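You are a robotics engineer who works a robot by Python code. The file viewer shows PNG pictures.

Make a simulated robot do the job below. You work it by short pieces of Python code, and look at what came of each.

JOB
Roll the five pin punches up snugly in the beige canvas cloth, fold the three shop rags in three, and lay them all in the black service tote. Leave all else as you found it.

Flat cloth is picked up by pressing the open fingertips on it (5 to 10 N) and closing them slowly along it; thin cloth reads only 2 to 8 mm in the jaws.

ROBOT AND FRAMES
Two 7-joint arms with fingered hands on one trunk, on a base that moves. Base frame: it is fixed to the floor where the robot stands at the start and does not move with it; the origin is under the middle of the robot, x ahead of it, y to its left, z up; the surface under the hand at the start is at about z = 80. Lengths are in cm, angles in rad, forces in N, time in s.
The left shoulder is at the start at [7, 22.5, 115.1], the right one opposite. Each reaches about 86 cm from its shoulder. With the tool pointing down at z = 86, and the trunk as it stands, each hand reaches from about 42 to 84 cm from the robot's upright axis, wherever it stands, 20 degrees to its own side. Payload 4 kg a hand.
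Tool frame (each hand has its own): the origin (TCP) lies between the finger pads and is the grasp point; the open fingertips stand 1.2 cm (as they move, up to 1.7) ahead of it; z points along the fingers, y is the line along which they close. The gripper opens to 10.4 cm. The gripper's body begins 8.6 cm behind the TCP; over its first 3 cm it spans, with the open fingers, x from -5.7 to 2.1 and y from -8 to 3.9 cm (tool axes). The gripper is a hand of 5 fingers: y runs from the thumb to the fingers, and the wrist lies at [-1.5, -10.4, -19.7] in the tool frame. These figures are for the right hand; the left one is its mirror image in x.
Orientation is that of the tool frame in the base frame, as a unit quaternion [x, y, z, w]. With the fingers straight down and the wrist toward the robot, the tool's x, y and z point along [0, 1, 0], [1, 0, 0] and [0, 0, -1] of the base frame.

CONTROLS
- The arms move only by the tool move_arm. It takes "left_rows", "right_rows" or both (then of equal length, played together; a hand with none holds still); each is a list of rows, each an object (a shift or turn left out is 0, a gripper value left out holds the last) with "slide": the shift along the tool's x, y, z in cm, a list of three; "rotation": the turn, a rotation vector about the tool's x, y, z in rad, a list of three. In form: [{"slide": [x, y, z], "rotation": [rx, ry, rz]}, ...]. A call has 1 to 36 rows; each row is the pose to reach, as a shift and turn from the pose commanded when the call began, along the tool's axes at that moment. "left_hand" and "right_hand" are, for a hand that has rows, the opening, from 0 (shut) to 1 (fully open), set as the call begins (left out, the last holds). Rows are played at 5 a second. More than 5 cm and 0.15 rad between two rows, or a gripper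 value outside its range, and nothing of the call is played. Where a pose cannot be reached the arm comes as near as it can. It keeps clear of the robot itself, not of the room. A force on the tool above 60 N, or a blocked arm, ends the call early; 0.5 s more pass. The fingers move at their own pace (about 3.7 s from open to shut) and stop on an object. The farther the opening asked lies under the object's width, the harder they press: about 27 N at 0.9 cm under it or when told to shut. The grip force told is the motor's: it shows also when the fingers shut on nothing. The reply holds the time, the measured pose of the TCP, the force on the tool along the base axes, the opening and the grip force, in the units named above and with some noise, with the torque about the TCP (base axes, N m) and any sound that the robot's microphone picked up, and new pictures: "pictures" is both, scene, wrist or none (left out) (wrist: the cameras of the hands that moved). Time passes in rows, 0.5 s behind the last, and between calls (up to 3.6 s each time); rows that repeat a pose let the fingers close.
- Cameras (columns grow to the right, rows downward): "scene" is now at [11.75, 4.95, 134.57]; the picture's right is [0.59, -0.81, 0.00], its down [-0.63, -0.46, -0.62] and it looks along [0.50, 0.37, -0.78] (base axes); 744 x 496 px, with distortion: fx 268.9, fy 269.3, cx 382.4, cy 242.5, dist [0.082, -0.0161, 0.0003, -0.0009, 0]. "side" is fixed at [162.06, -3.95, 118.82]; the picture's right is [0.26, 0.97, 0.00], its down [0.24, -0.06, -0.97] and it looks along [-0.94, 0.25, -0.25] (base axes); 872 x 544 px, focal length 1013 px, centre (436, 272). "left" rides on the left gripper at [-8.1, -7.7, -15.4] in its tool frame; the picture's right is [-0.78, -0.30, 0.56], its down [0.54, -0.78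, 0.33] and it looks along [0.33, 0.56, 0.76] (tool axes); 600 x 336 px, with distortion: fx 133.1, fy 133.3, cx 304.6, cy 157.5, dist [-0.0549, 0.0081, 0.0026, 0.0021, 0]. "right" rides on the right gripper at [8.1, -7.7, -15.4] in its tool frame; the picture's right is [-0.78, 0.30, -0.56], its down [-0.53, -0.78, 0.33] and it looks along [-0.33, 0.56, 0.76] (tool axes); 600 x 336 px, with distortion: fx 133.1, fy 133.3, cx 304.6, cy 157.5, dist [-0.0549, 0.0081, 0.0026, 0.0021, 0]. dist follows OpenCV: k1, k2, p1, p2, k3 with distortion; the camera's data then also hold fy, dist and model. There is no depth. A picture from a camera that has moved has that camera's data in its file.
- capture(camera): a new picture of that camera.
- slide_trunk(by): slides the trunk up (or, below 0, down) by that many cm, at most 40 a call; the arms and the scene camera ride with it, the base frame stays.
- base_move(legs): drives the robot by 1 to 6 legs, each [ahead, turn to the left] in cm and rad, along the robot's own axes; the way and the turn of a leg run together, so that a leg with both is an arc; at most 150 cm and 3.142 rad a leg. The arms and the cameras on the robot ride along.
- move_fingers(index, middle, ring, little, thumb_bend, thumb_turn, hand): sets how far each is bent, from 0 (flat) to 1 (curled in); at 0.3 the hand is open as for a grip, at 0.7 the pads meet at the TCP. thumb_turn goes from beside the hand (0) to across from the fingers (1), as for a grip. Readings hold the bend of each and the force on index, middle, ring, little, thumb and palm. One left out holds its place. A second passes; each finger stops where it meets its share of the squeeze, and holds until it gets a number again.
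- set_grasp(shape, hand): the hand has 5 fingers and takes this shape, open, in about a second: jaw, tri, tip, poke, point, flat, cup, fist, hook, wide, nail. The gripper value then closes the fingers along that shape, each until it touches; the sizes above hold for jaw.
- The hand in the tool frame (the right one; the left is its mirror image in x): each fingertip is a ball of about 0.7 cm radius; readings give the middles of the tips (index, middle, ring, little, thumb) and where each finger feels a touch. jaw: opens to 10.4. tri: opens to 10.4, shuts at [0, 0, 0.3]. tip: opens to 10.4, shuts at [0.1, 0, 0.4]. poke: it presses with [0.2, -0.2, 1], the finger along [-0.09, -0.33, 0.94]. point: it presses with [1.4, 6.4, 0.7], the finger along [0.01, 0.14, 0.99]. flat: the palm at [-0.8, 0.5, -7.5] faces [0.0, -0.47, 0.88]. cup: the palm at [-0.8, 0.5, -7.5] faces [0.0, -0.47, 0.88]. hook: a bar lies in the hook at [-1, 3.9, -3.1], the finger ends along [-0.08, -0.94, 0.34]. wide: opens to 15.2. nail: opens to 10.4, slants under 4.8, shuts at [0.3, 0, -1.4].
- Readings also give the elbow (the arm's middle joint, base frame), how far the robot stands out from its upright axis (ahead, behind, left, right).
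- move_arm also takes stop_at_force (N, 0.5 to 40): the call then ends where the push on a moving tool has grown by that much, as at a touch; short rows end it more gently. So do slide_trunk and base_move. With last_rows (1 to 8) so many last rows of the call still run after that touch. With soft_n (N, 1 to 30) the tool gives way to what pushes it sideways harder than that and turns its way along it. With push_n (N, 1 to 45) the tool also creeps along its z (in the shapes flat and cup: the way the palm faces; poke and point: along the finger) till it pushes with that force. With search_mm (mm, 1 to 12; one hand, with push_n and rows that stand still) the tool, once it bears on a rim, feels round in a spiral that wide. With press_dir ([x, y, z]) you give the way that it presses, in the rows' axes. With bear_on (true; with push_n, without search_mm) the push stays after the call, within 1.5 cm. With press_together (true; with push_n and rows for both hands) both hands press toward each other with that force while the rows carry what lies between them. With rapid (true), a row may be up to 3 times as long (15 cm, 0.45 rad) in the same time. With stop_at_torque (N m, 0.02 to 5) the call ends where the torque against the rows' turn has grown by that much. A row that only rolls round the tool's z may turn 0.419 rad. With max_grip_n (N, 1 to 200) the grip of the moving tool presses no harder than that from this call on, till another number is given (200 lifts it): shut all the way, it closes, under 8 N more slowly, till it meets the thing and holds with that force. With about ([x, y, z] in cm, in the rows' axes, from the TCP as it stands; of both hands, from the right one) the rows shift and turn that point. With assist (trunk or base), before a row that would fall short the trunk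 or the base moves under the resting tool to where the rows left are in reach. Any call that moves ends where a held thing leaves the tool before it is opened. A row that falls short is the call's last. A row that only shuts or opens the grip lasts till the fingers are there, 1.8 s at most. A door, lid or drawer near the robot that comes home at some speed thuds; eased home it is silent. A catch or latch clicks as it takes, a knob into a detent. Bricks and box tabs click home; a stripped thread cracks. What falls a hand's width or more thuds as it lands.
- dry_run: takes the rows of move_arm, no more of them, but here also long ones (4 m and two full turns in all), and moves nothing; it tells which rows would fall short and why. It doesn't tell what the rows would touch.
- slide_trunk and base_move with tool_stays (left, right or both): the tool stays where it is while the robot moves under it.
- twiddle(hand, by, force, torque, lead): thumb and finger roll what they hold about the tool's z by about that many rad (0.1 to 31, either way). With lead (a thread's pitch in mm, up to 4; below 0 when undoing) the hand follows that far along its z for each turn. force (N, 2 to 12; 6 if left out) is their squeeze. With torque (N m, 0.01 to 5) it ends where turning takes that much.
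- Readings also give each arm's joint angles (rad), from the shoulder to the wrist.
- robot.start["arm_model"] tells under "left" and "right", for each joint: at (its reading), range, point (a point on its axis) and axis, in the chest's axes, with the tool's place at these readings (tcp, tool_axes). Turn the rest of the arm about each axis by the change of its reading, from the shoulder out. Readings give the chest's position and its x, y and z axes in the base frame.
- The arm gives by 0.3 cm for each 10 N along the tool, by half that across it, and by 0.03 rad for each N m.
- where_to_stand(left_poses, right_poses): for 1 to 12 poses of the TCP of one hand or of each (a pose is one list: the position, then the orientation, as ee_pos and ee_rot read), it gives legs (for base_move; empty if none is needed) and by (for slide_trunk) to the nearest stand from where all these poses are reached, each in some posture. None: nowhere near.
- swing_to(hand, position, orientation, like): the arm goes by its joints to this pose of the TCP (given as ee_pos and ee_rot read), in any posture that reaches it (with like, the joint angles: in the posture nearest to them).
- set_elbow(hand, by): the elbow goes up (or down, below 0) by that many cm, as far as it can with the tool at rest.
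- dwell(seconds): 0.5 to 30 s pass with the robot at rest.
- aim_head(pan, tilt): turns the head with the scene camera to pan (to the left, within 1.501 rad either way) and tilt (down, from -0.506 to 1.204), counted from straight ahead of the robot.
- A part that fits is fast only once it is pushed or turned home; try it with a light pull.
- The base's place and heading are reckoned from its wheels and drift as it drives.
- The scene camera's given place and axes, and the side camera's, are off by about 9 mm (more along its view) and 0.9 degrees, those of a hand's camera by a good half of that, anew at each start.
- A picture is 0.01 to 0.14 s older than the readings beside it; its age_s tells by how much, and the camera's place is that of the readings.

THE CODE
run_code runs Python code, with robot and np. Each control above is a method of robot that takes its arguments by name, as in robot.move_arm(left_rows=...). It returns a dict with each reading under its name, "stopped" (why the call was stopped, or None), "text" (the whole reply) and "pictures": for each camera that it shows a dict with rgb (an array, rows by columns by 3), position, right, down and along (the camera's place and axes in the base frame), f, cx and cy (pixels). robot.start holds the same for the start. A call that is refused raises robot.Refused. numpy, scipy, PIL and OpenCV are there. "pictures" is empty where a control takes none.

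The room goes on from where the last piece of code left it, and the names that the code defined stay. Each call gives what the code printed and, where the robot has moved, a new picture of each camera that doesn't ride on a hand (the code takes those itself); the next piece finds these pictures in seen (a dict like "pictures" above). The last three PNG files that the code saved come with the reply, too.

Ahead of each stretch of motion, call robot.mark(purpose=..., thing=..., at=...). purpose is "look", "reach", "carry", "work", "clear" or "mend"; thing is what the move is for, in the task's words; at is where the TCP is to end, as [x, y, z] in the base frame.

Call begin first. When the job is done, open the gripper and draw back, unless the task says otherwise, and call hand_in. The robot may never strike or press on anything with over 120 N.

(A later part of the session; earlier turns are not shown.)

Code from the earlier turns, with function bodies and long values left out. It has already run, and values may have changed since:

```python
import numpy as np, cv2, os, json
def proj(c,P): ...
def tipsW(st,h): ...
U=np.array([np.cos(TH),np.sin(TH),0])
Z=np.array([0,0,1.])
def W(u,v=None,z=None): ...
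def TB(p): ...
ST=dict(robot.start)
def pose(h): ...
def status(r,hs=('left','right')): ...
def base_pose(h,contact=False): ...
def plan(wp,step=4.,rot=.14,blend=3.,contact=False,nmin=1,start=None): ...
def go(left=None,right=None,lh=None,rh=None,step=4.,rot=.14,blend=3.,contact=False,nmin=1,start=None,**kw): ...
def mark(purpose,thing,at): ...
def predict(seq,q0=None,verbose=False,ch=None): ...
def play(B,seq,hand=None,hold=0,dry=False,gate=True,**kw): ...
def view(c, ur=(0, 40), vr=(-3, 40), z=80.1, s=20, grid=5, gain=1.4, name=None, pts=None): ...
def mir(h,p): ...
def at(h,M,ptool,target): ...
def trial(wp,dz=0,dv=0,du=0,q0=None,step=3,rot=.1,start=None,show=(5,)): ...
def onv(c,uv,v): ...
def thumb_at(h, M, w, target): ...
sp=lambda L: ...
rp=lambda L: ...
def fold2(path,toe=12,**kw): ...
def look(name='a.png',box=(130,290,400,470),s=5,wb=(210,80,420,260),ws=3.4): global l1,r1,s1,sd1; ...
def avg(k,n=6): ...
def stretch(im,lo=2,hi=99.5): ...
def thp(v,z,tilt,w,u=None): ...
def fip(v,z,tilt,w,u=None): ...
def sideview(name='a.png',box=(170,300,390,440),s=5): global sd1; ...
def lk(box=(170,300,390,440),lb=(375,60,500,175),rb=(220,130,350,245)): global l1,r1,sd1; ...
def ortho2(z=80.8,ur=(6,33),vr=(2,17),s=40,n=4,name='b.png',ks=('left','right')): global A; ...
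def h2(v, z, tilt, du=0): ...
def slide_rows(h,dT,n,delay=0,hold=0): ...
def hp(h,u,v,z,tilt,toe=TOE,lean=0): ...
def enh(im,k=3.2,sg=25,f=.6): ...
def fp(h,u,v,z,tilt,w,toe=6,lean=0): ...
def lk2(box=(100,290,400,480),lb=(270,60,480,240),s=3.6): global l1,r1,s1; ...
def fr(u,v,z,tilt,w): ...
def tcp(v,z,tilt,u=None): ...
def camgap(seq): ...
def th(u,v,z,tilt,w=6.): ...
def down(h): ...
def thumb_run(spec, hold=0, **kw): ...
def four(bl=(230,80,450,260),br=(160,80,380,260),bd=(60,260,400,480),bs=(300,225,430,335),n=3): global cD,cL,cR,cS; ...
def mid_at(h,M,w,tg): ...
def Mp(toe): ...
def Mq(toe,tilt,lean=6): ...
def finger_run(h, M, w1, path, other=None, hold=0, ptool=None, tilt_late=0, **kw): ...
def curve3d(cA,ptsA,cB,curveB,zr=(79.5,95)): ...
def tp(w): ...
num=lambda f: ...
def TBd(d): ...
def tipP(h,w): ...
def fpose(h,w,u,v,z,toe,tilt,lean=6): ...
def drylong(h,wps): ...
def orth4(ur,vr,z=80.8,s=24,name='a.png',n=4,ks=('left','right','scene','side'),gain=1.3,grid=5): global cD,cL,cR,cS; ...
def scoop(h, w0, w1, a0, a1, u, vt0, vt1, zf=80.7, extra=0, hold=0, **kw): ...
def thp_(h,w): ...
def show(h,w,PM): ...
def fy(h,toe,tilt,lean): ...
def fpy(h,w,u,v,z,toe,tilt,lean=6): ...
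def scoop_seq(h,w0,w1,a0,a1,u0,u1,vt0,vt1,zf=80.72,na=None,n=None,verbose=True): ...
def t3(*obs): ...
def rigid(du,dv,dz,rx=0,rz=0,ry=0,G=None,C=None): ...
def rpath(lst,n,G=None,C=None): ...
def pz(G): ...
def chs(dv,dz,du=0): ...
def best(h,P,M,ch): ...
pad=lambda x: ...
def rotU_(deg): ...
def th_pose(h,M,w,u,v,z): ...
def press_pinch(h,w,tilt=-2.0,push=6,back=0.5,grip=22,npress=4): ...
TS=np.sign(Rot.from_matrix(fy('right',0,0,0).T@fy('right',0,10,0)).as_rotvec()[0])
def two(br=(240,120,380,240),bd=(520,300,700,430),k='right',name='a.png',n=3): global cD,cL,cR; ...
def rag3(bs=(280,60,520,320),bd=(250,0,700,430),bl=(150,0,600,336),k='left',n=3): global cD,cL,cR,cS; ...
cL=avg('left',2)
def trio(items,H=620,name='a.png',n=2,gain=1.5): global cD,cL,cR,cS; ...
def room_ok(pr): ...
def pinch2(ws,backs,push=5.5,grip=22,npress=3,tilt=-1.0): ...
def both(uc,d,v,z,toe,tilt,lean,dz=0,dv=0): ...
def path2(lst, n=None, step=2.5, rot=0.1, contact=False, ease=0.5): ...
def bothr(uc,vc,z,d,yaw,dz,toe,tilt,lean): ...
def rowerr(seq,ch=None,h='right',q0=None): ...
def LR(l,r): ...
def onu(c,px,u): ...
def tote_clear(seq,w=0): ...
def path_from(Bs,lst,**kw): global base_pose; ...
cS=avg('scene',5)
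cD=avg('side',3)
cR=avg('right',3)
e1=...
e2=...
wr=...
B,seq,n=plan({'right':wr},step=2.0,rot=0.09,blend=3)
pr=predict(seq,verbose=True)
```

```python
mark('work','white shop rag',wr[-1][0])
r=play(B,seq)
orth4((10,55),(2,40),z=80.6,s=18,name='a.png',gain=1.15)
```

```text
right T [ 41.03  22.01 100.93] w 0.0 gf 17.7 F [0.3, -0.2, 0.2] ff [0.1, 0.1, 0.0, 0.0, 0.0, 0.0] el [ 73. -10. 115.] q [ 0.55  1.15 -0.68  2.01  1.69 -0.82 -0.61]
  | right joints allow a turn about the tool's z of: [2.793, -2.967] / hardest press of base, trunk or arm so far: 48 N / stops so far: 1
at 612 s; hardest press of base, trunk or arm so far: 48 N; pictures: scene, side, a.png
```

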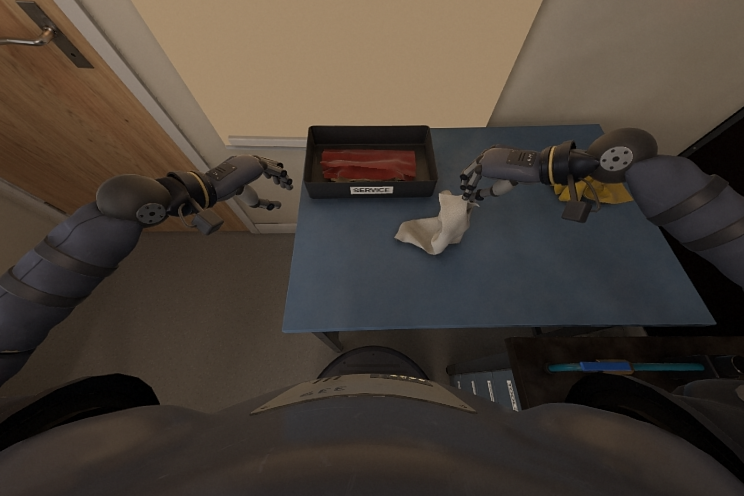

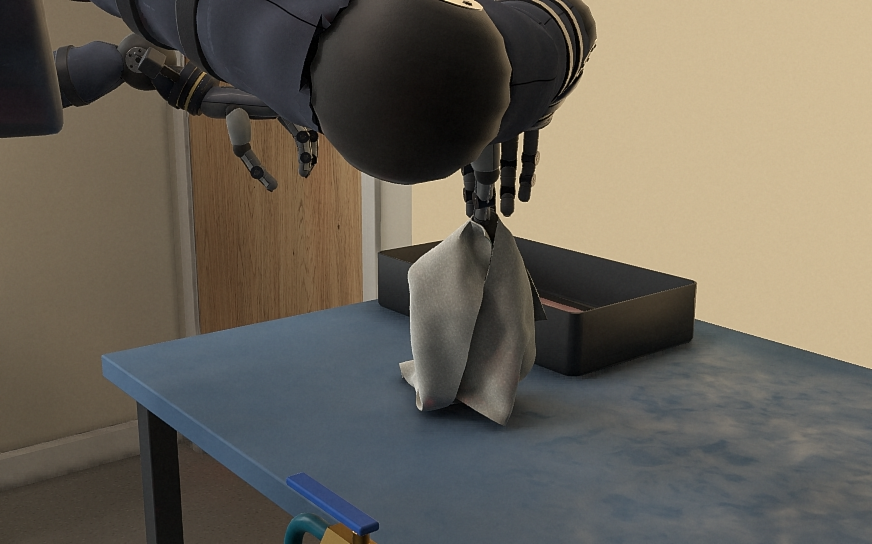

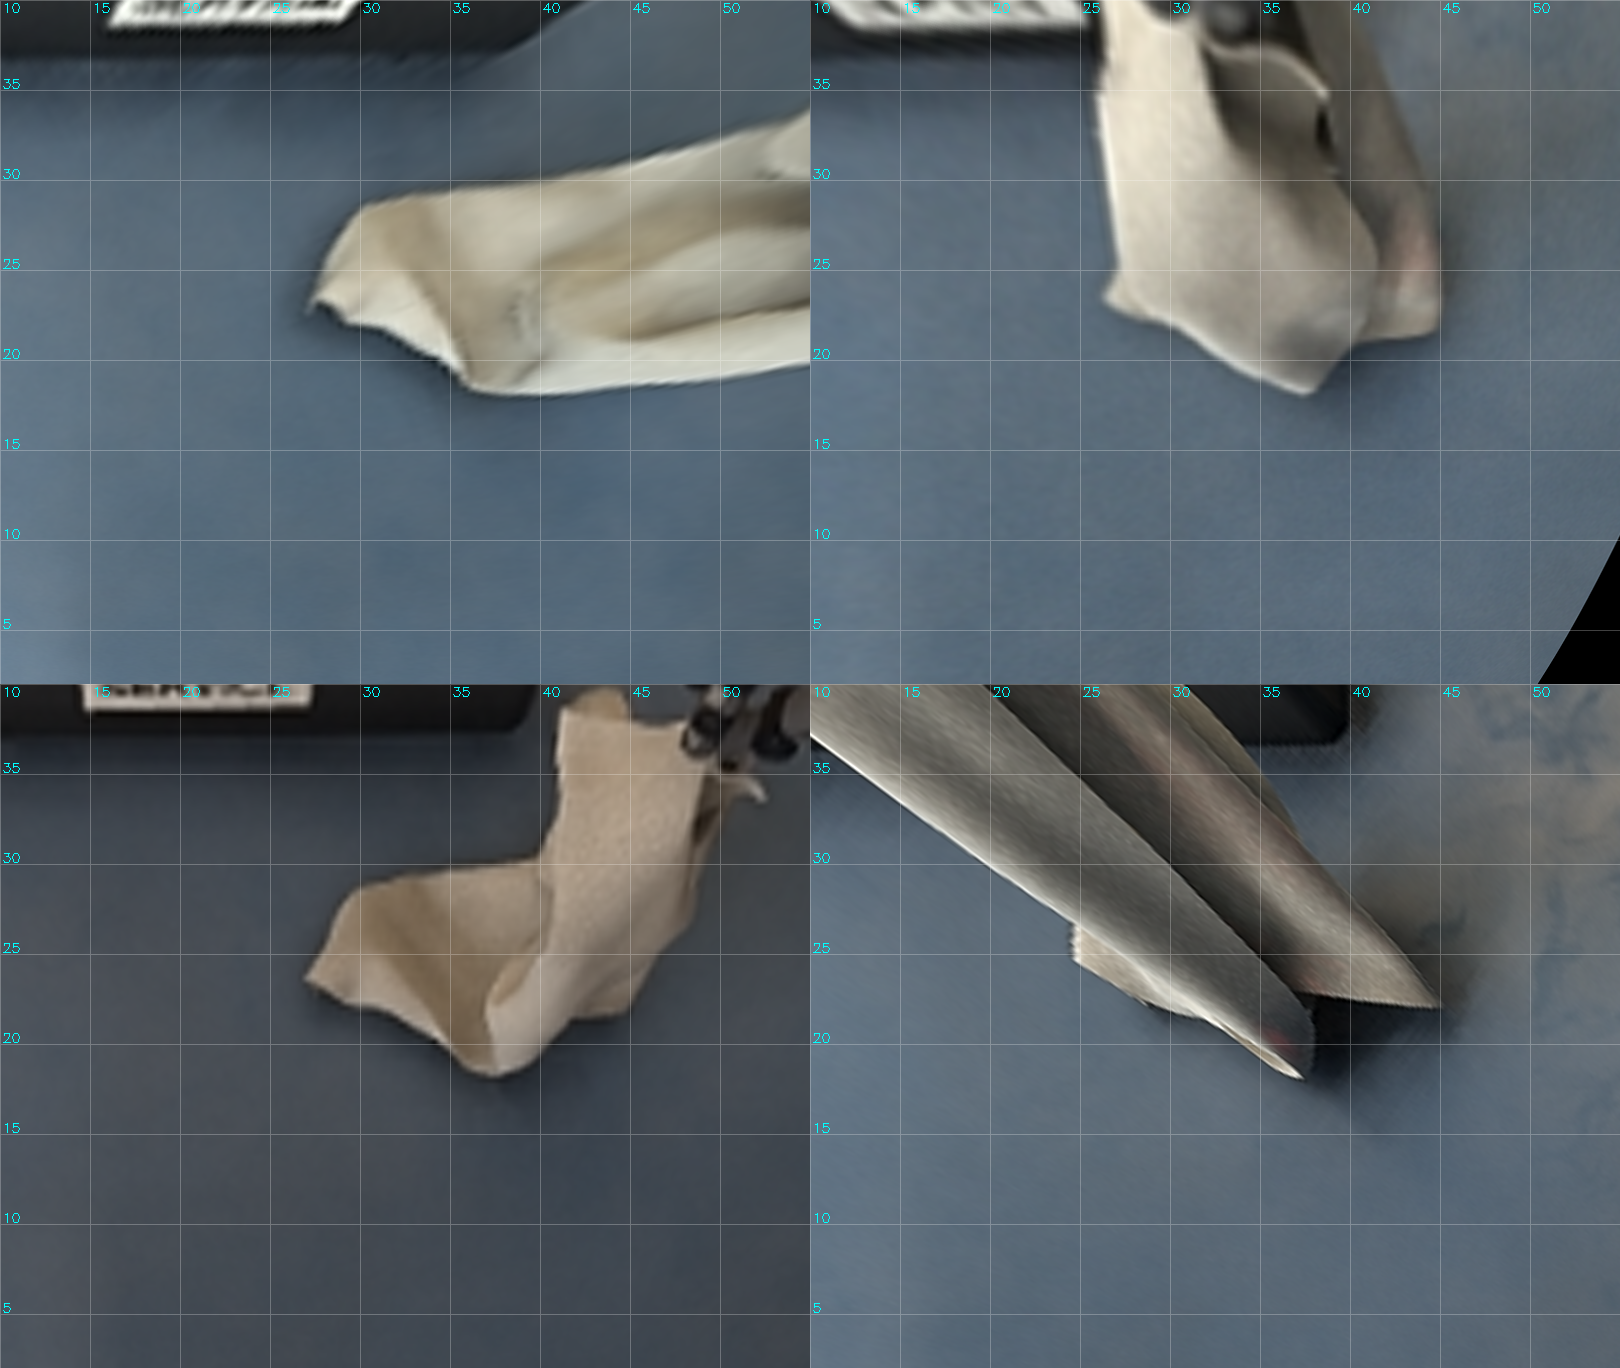

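```python
p=W(28,23,81); 
for c,nm in((cL,'L'),(cR,'R'),(cS,'S'),(cD,'D')): print(nm,proj(c,np.array([p])).round(0))
def box(c,p,r):
    x,y=proj(c,np.array([p]))[0]; return (int(x-r),int(y-r),int(x+r),int(y+r))
trio([('left',box(cL,W(30,23,81),28)),('scene',box(cS,W(30,23,81),24))],H=800,name='a.png',n=5,gain=1.15)
trio([('right',box(cR,W(30,23,81),28)),('side',box(cD,W(30,23,81),40))],H=800,name='b.png',n=5,gain=1.15)
```

```text
L [[406. 154.]]
R [[253. 170.]]
S [[398. 238.]]
D [[404. 371.]]
(800, 1600, 3)
(800, 1600, 3)
at 612 s; hardest press of base, trunk or arm so far: 48 N; pictures: a.png, b.png
```

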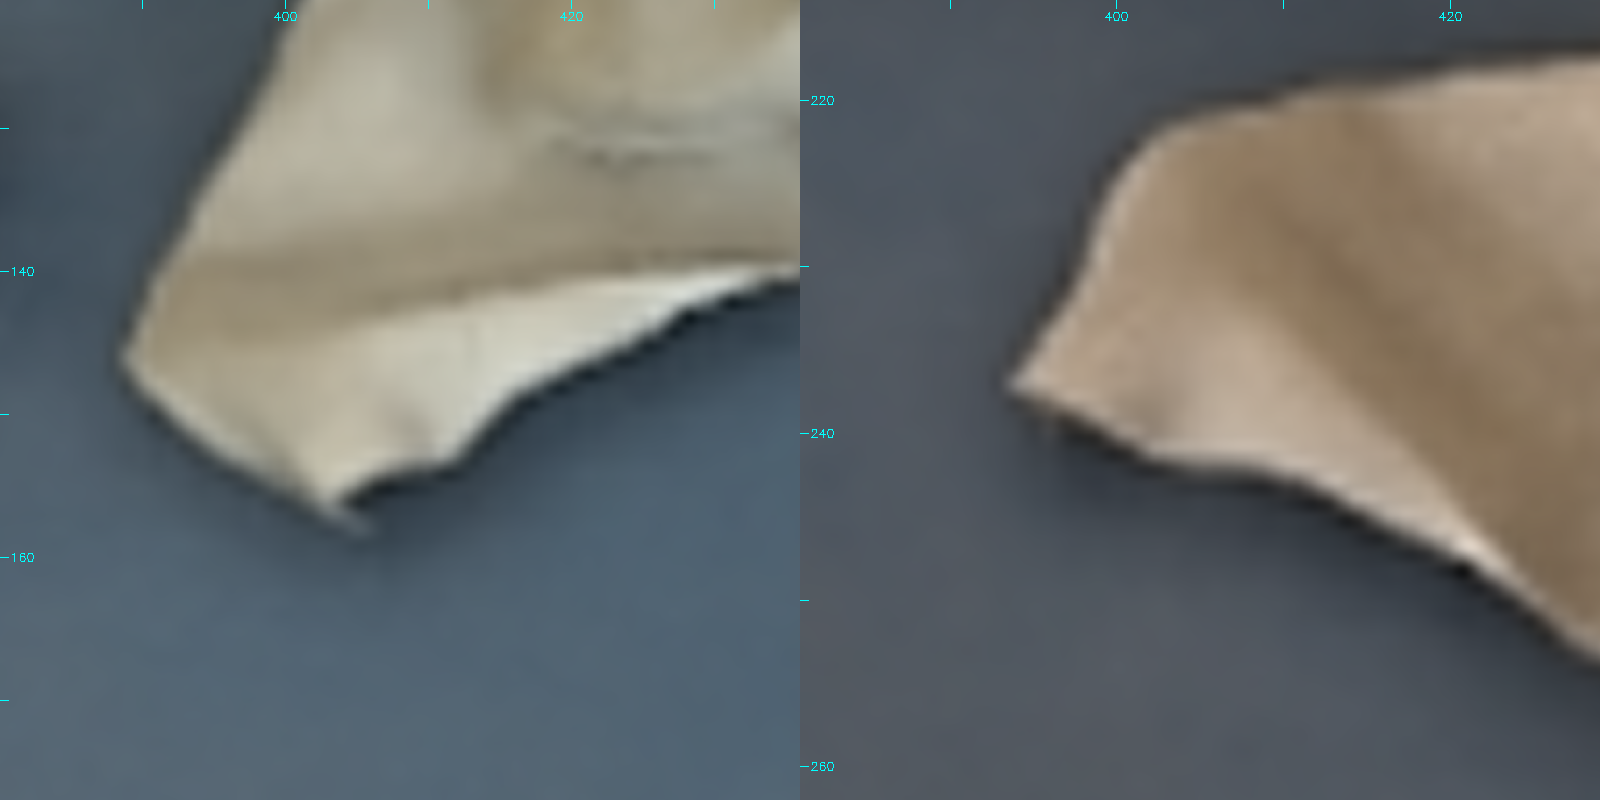

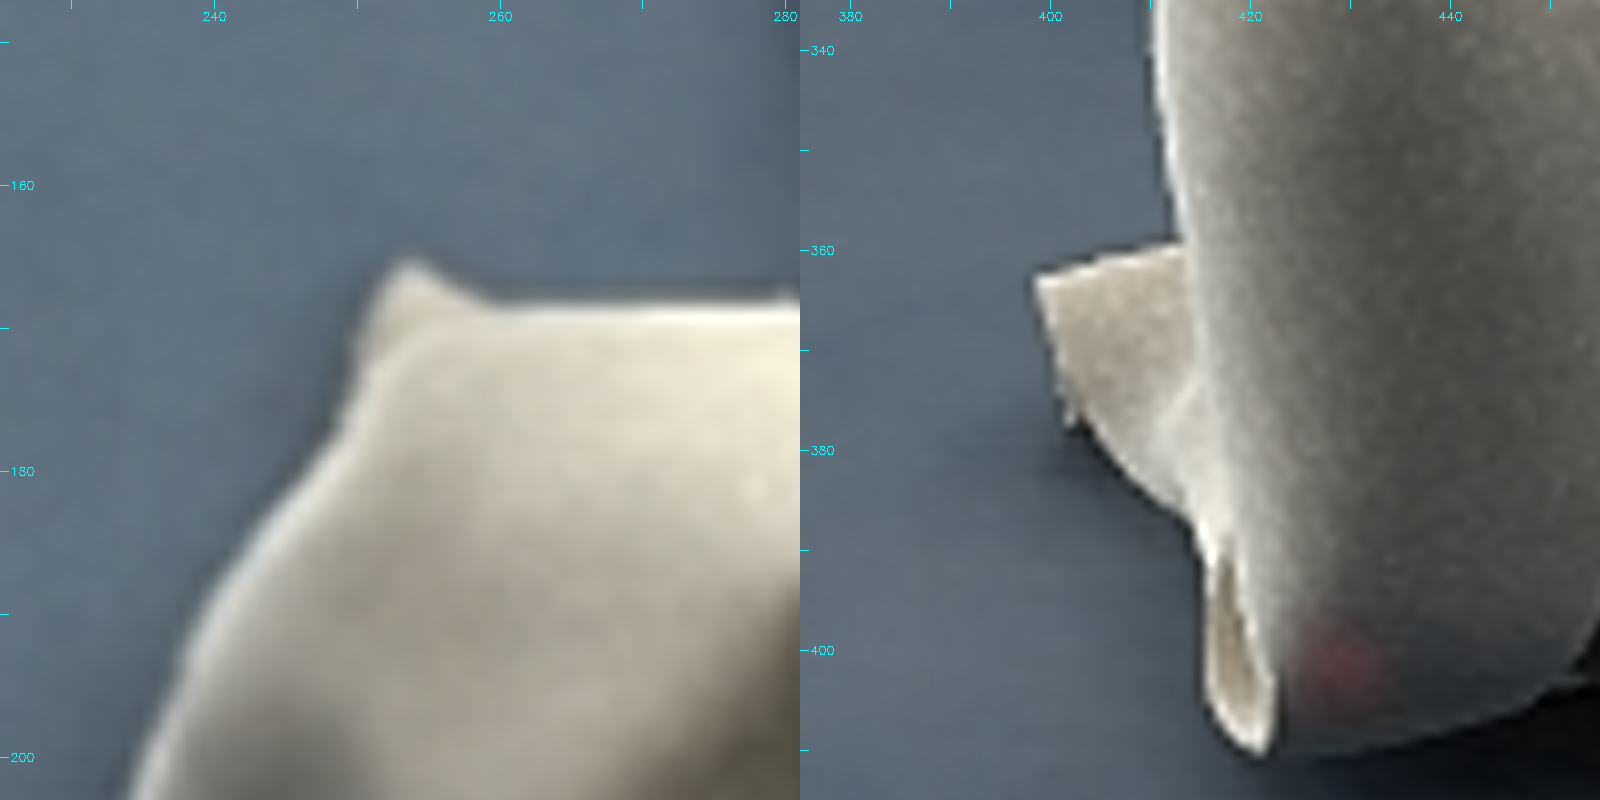

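```python
print(t3((cD,(398.5,363)),(cS,(393.5,237)),(cL,(403,156.5))), t3((cD,(402,377.5)),(cL,(406,158))))
wL=2.3; Ml=fy('left',68,-4,3); P=th_pose('left',Ml,wL,26.05,22.7,81.0); show('left',wL,P)
wl=[(W(18,23,93),fy('left',55,-10,6)),(P[0]+Z*4-U*0.3,Ml),P]
B,seq,n=plan({'left':wl},step=2.6,rot=0.11,blend=2.5)
mark('reach','white shop rag',P[0])
r=play(B,seq,{'left':wL/10.4})
trio([('left',(265,140,365,230)),('side',(350,310,450,410))],H=800,name='a.png',n=3,gain=1.15)
```

```text
[26.7 23.1 81.5] [27.7 22.8 80.1]
left TCP [27.8 23.4 81.4] mid [29.2 25.1 81.1] idx [29.8 23.6 81.2] ring [28.5 26.7 81.4] th [26.  22.7 81. ] cam [22.4 13.4 96.7] wr [ 16.   21.4 100.2]
left T [27.91 23.33 81.52] w 2.26 gf 0.1 F [-1.2, 0.0, 2.1] ff [0.0, 0.1, 0.0, 0.0, 0.1, 0.1] el [ -8.   2. 100.] q [ 0.55  0.25 -0.97  1.49  0.85 -0.95 -0.33]
  | left joints allow a turn about the tool's z of: [1.745, -1.222] / hardest press of base, trunk or arm so far: 48 N / stops so far: 1
(800, 1688, 3)
at 615 s; hardest press of base, trunk or arm so far: 48 N; pictures: scene, side, a.png
```

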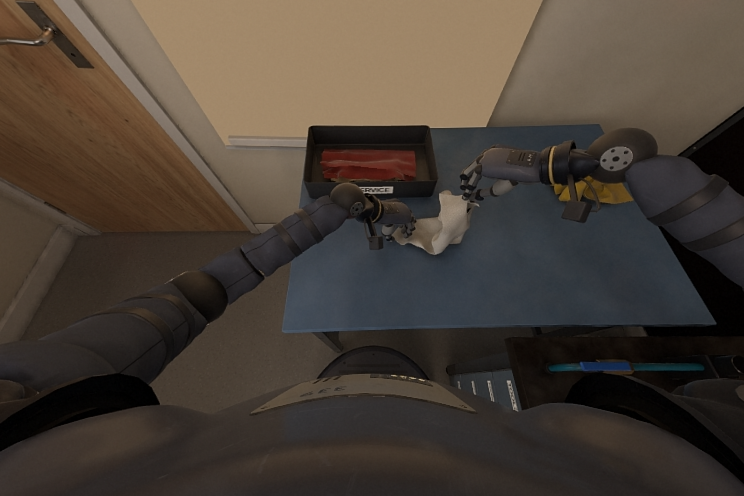

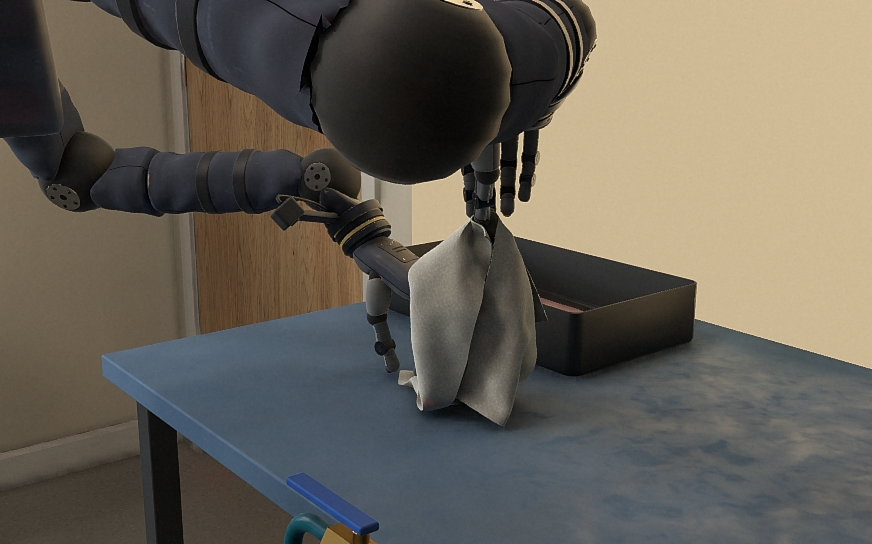

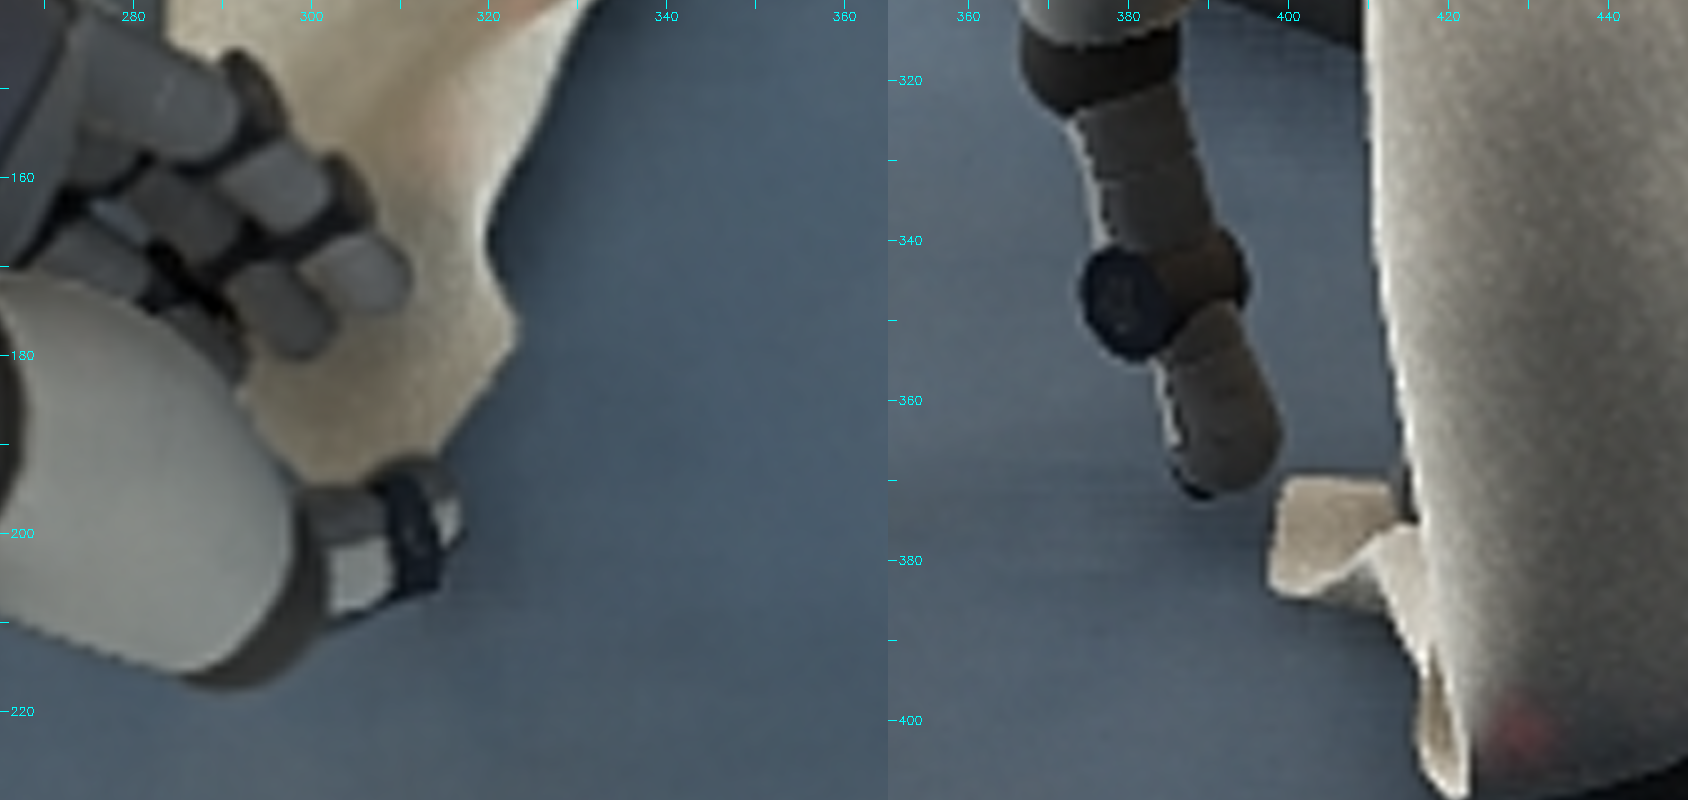

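```python
mark('reach','white shop rag',pose('left')[0]-Z*0.2)
pinch2({'left':2.3},{'left':0.2},push=6,grip=18)
trio([('left',(265,140,365,230)),('side',(350,310,450,410))],H=800,name='a.png',n=3,gain=1.15)
```

```text
left T [27.92 23.32 81.31] w 2.26 gf 0.1 F [-0.8, -0.8, 4.2] ff [0.0, 0.0, 0.0, 0.1, 2.5, 0.1] el [ -8.   1. 100.] q [ 0.54  0.25 -0.97  1.49  0.86 -0.93 -0.34]
  | left joints allow a turn about the tool's z of: [1.745, -1.222] / hardest press of base, trunk or arm so far: 48 N / stops so far: 1
left T [27.49 23.14 81.22] w 0.0 gf 17.8 F [-2.4, 0.2, 3.5] ff [0.0, 0.0, 0.0, 0.0, 0.1, 0.0] el [ -9.   1. 100.] q [ 0.54  0.27 -0.97  1.5   0.86 -0.93 -0.34]
  | left joints allow a turn about the tool's z of: [1.92, -1.222] / hardest press of base, trunk or arm so far: 48 N / stops so far: 1
left [array([27.84, 22.38, 80.9 ]), array([27.22, 24.04, 80.78]), array([26.57, 25.63, 81.07]), array([25.99, 27.23, 82.21]), array([27.23, 23.17, 80.74])]
(800, 1688, 3)
at 618 s; hardest press of base, trunk or arm so far: 48 N; pictures: scene, side, a.png
```

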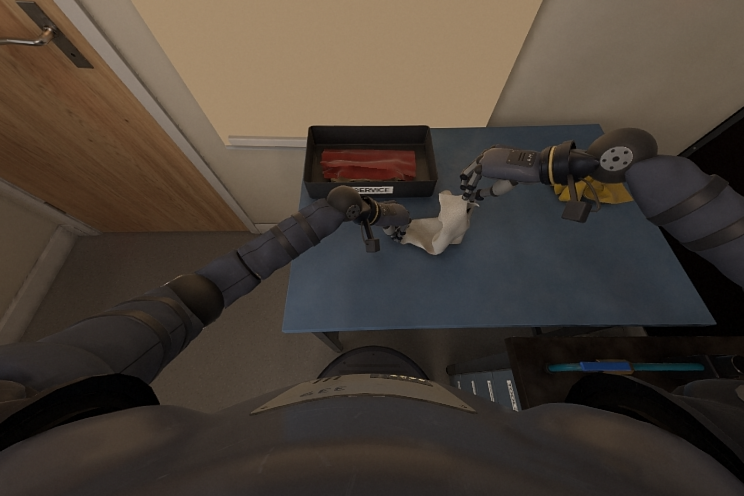

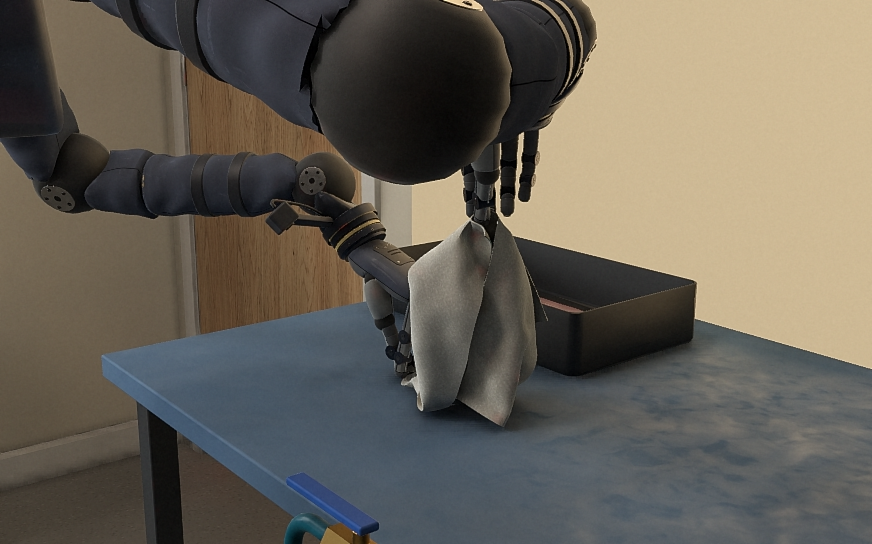

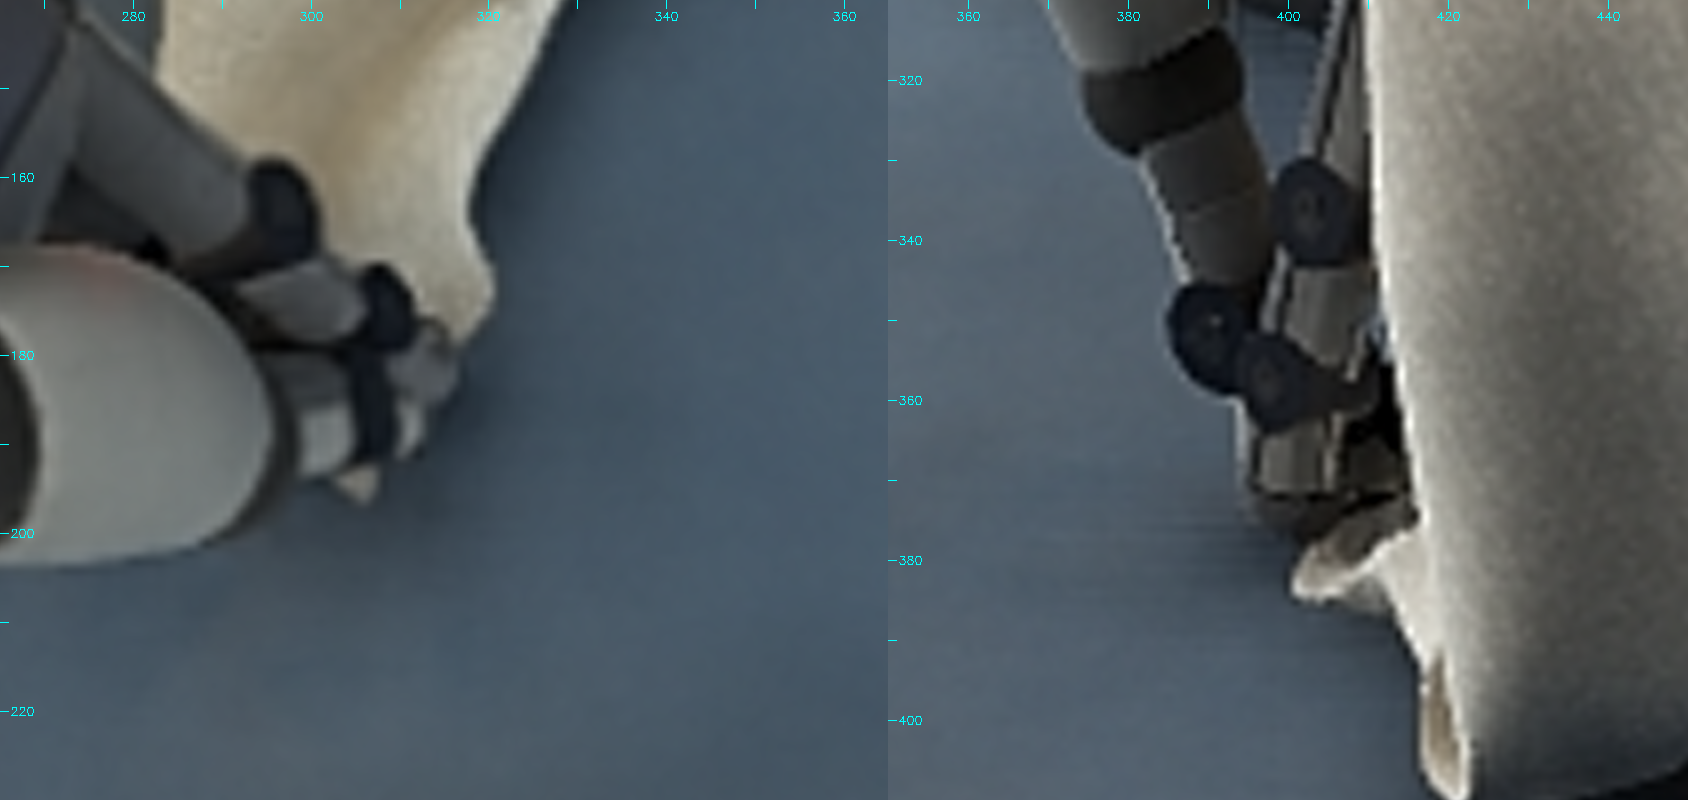

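```python
pl,Ml0=base_pose('left',True)
mark('carry','white shop rag',pl+Z*3)
r=go(left=[(pl+Z*3,Ml0)],step=1.2,contact=True)
trio([('left',(265,130,365,230)),('side',(350,300,450,410))],H=800,name='a.png',n=3,gain=1.15)
```

```text
left T [27.45 23.11 84.15] w 0.0 gf 9.9 F [-1.3, -0.4, 1.4] ff [0.0, 0.0, 0.0, 0.1, 0.0, 0.0] el [ -9.   2. 100.] q [ 0.56  0.28 -0.95  1.58  0.85 -1.   -0.29]
  | left joints allow a turn about the tool's z of: [2.443, -1.396] / hardest press of base, trunk or arm so far: 48 N / stops so far: 1
(800, 1527, 3)
at 620 s; hardest press of base, trunk or arm so far: 48 N; pictures: scene, side, a.png
```

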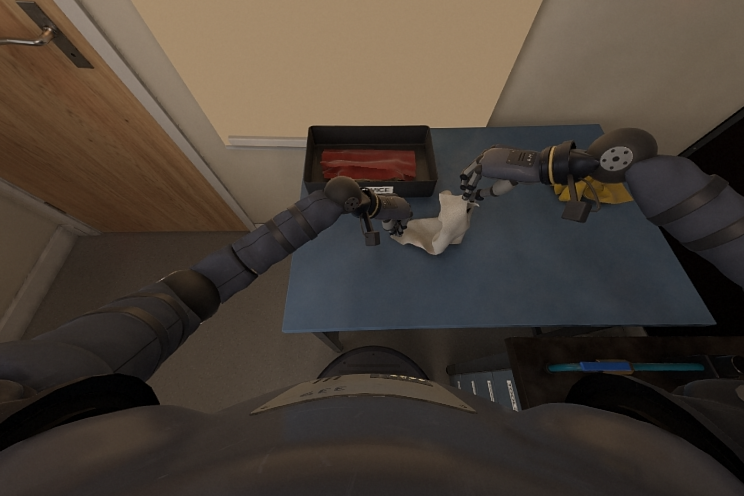

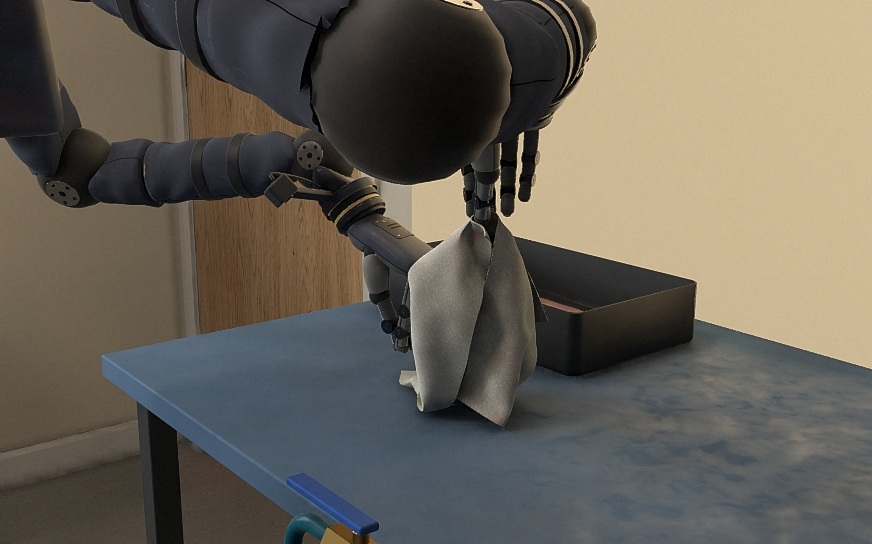

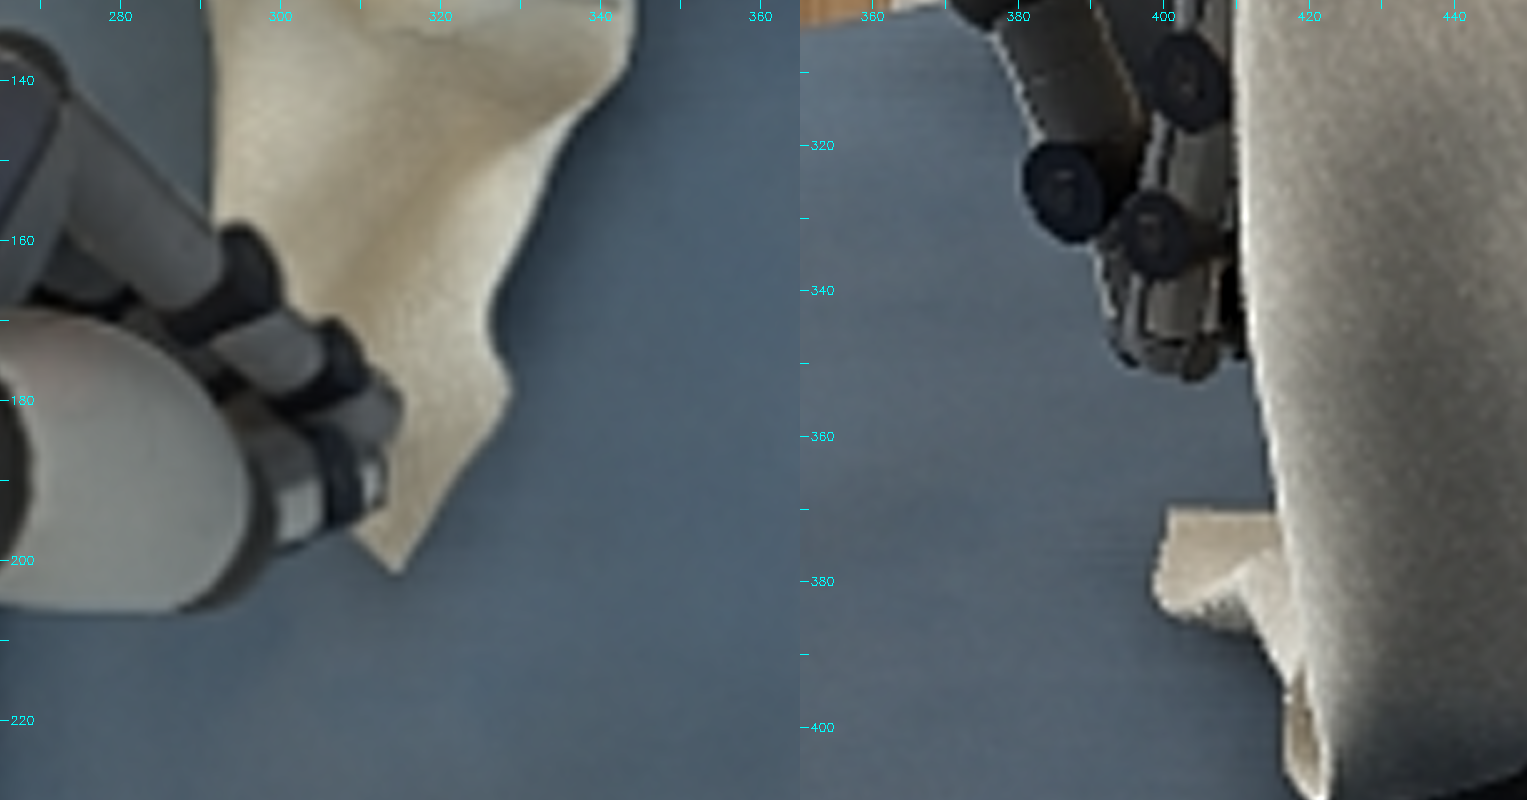

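```python
print(t3((cD,(400.5,370)),(cL,(314,202))), t3((cD,(399,382)),(cL,(328.5,179))), t3((cD,(411,378)),(cL,(326,169))))
view(cL,(22,40),(15,32),z=80.4,s=45,grid=1,name='a.png',gain=1.15);
```

```text
[25.8 24.1 80.2] [29.3 21.4 80.5] [30.8 21.6 81.2]
at 620 s; hardest press of base, trunk or arm so far: 48 N; pictures: a.png
```

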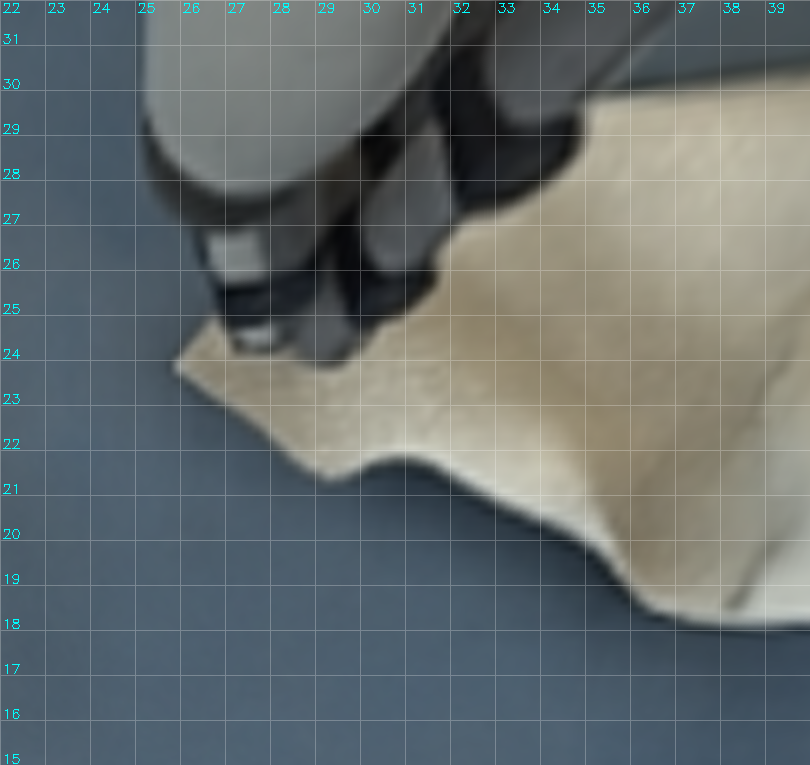

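```python
wL=3.4; Ml=fy('left',78,0.5,2); P=th_pose('left',Ml,wL,26.75,24.1,81.15); show('left',wL,P)
B,s1,n1=plan({'left':[(P[0]+Z*2,Ml)]},nmin=6)
_,s2,n2=plan({'left':[P]},step=0.9,start={'left':s1['left'][-1]})
mark('mend','white shop rag',P[0])
r=play(B,{'left':s1['left']+s2['left']},{'left':wL/10.4})
rows=[{'slide':[0,0,0.15*min(k,2)/2],'rotation':[0,0,0]} for k in range(1,5)]
r=robot.move_arm(left_rows=rows,push_n=8); status(r,('left',)); print([TB(p).round(2) for p in tipsW(ST,'left')])
trio([('left',(265,140,365,230)),('side',(350,310,450,410))],H=800,name='a.png',n=3,gain=1.15)
```

```text
left TCP [29.2 24.6 81.4] mid [31.3 26.2 81. ] idx [31.6 24.5 81. ] ring [31.  27.9 81.3] th [26.7 24.1 81.2] cam [23.3 15.7 97.2] wr [ 18.7  24.6 101.1]
left T [29.23 24.66 81.34] w 3.31 gf 0.0 F [0.3, -0.1, 1.9] ff [0.1, 0.0, 0.0, 0.0, 0.1, 0.1] el [ -5.   5. 102.] q [ 0.67  0.17 -1.02  1.32  0.97 -1.03 -0.52]
  | left joints allow a turn about the tool's z of: [1.222, -1.396] / hardest press of base, trunk or arm so far: 48 N / stops so far: 1
left T [29.27 24.67 81.17] w 3.42 gf 0.1 F [-1.1, 1.9, 7.1] ff [0.1, 0.1, 0.1, 0.0, 0.1, 0.0] el [ -5.   5. 102.] q [ 0.67  0.16 -1.02  1.31  0.98 -1.03 -0.54]
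  | left joints allow a turn about the tool's z of: [1.047, -1.396] / hardest press of base, trunk or arm so far: 48 N / stops so far: 1
[array([31.78, 24.52, 80.78]), array([31.41, 26.26, 80.76]), array([31.07, 27.75, 81.13]), array([30.98, 29.47, 82.15]), array([26.84, 24.12, 80.9 ])]
(800, 1688, 3)
at 624 s; hardest press of base, trunk or arm so far: 48 N; pictures: scene, side, a.png
```

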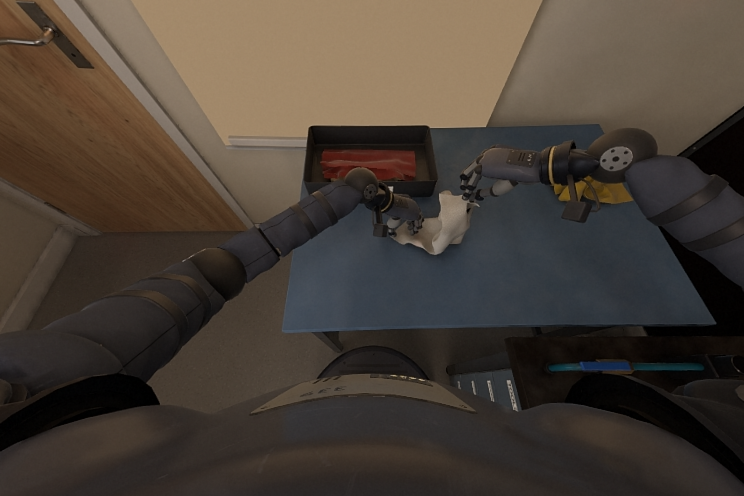

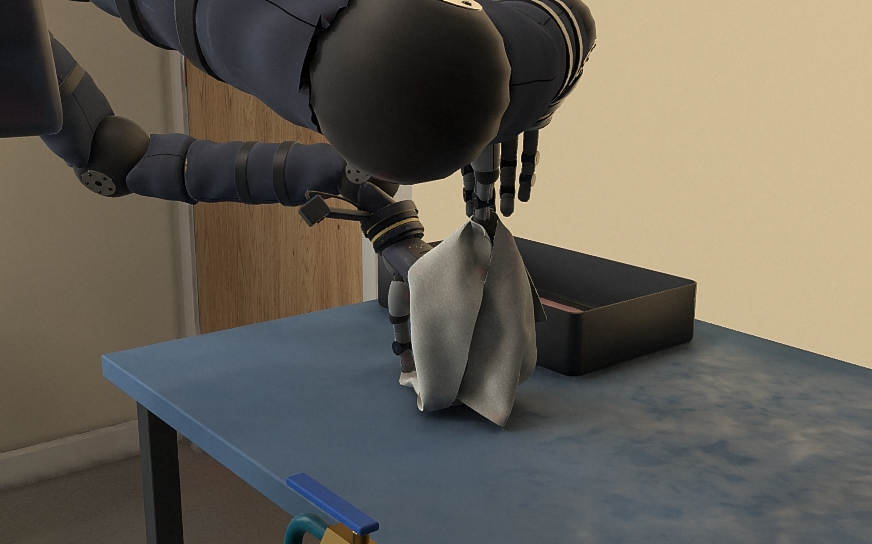

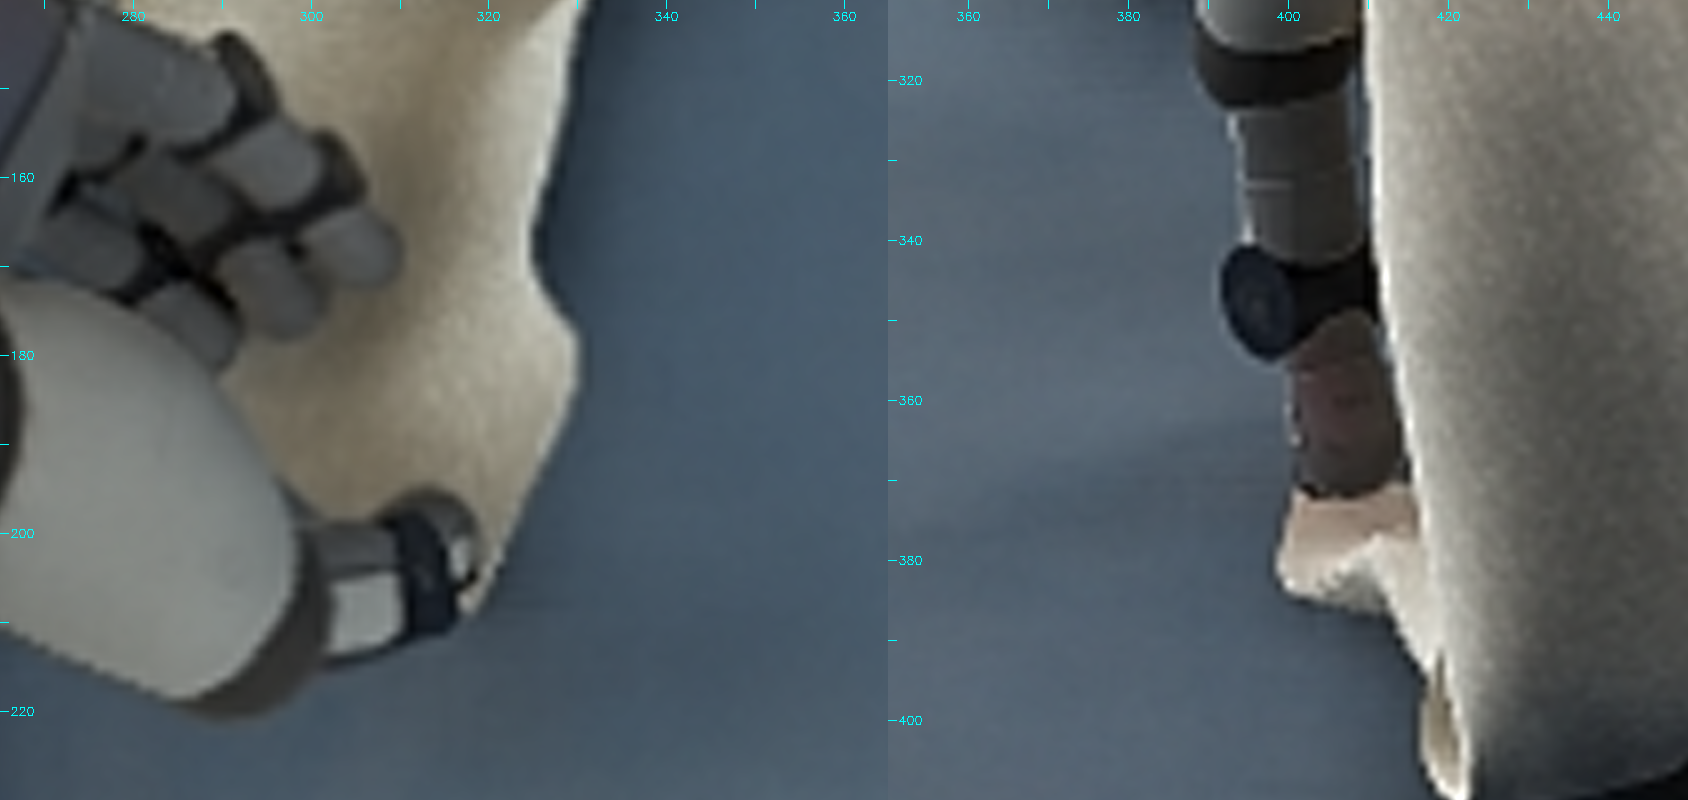

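```python
rows=[{'slide':[0,-0.35*min(3.4,0.56*k),0],'rotation':[np.radians(-1.5)*TS,0,0]} for k in range(1,11)]
mark('mend','white shop rag',pose('left')[0])
r=robot.move_arm(left_rows=rows,left_hand=0.0,push_n=8,max_grip_n=18); status(r,('left',)); print([TB(p).round(2) for p in tipsW(ST,'left')])
trio([('left',(265,140,365,230)),('side',(350,310,450,410))],H=800,name='a.png',n=3,gain=1.15)
```

```text
left T [28.15 24.43 81.32] w 0.0 gf 17.9 F [0.4, 0.2, 7.7] ff [0.0, 0.1, 0.0, 0.0, 0.1, 0.0] el [ -7.   4. 102.] q [ 0.64  0.2  -1.    1.36  1.   -1.02 -0.55]
  | left joints allow a turn about the tool's z of: [1.222, -1.396] / hardest press of base, trunk or arm so far: 48 N / stops so far: 1
[array([28.43, 23.72, 80.94]), array([28.37, 25.54, 80.79]), array([27.59, 27.16, 81.14]), array([27.39, 28.66, 82.35]), array([27.54, 24.15, 80.9 ])]
(800, 1688, 3)
at 627 s; hardest press of base, trunk or arm so far: 48 N; pictures: scene, side, a.png
```

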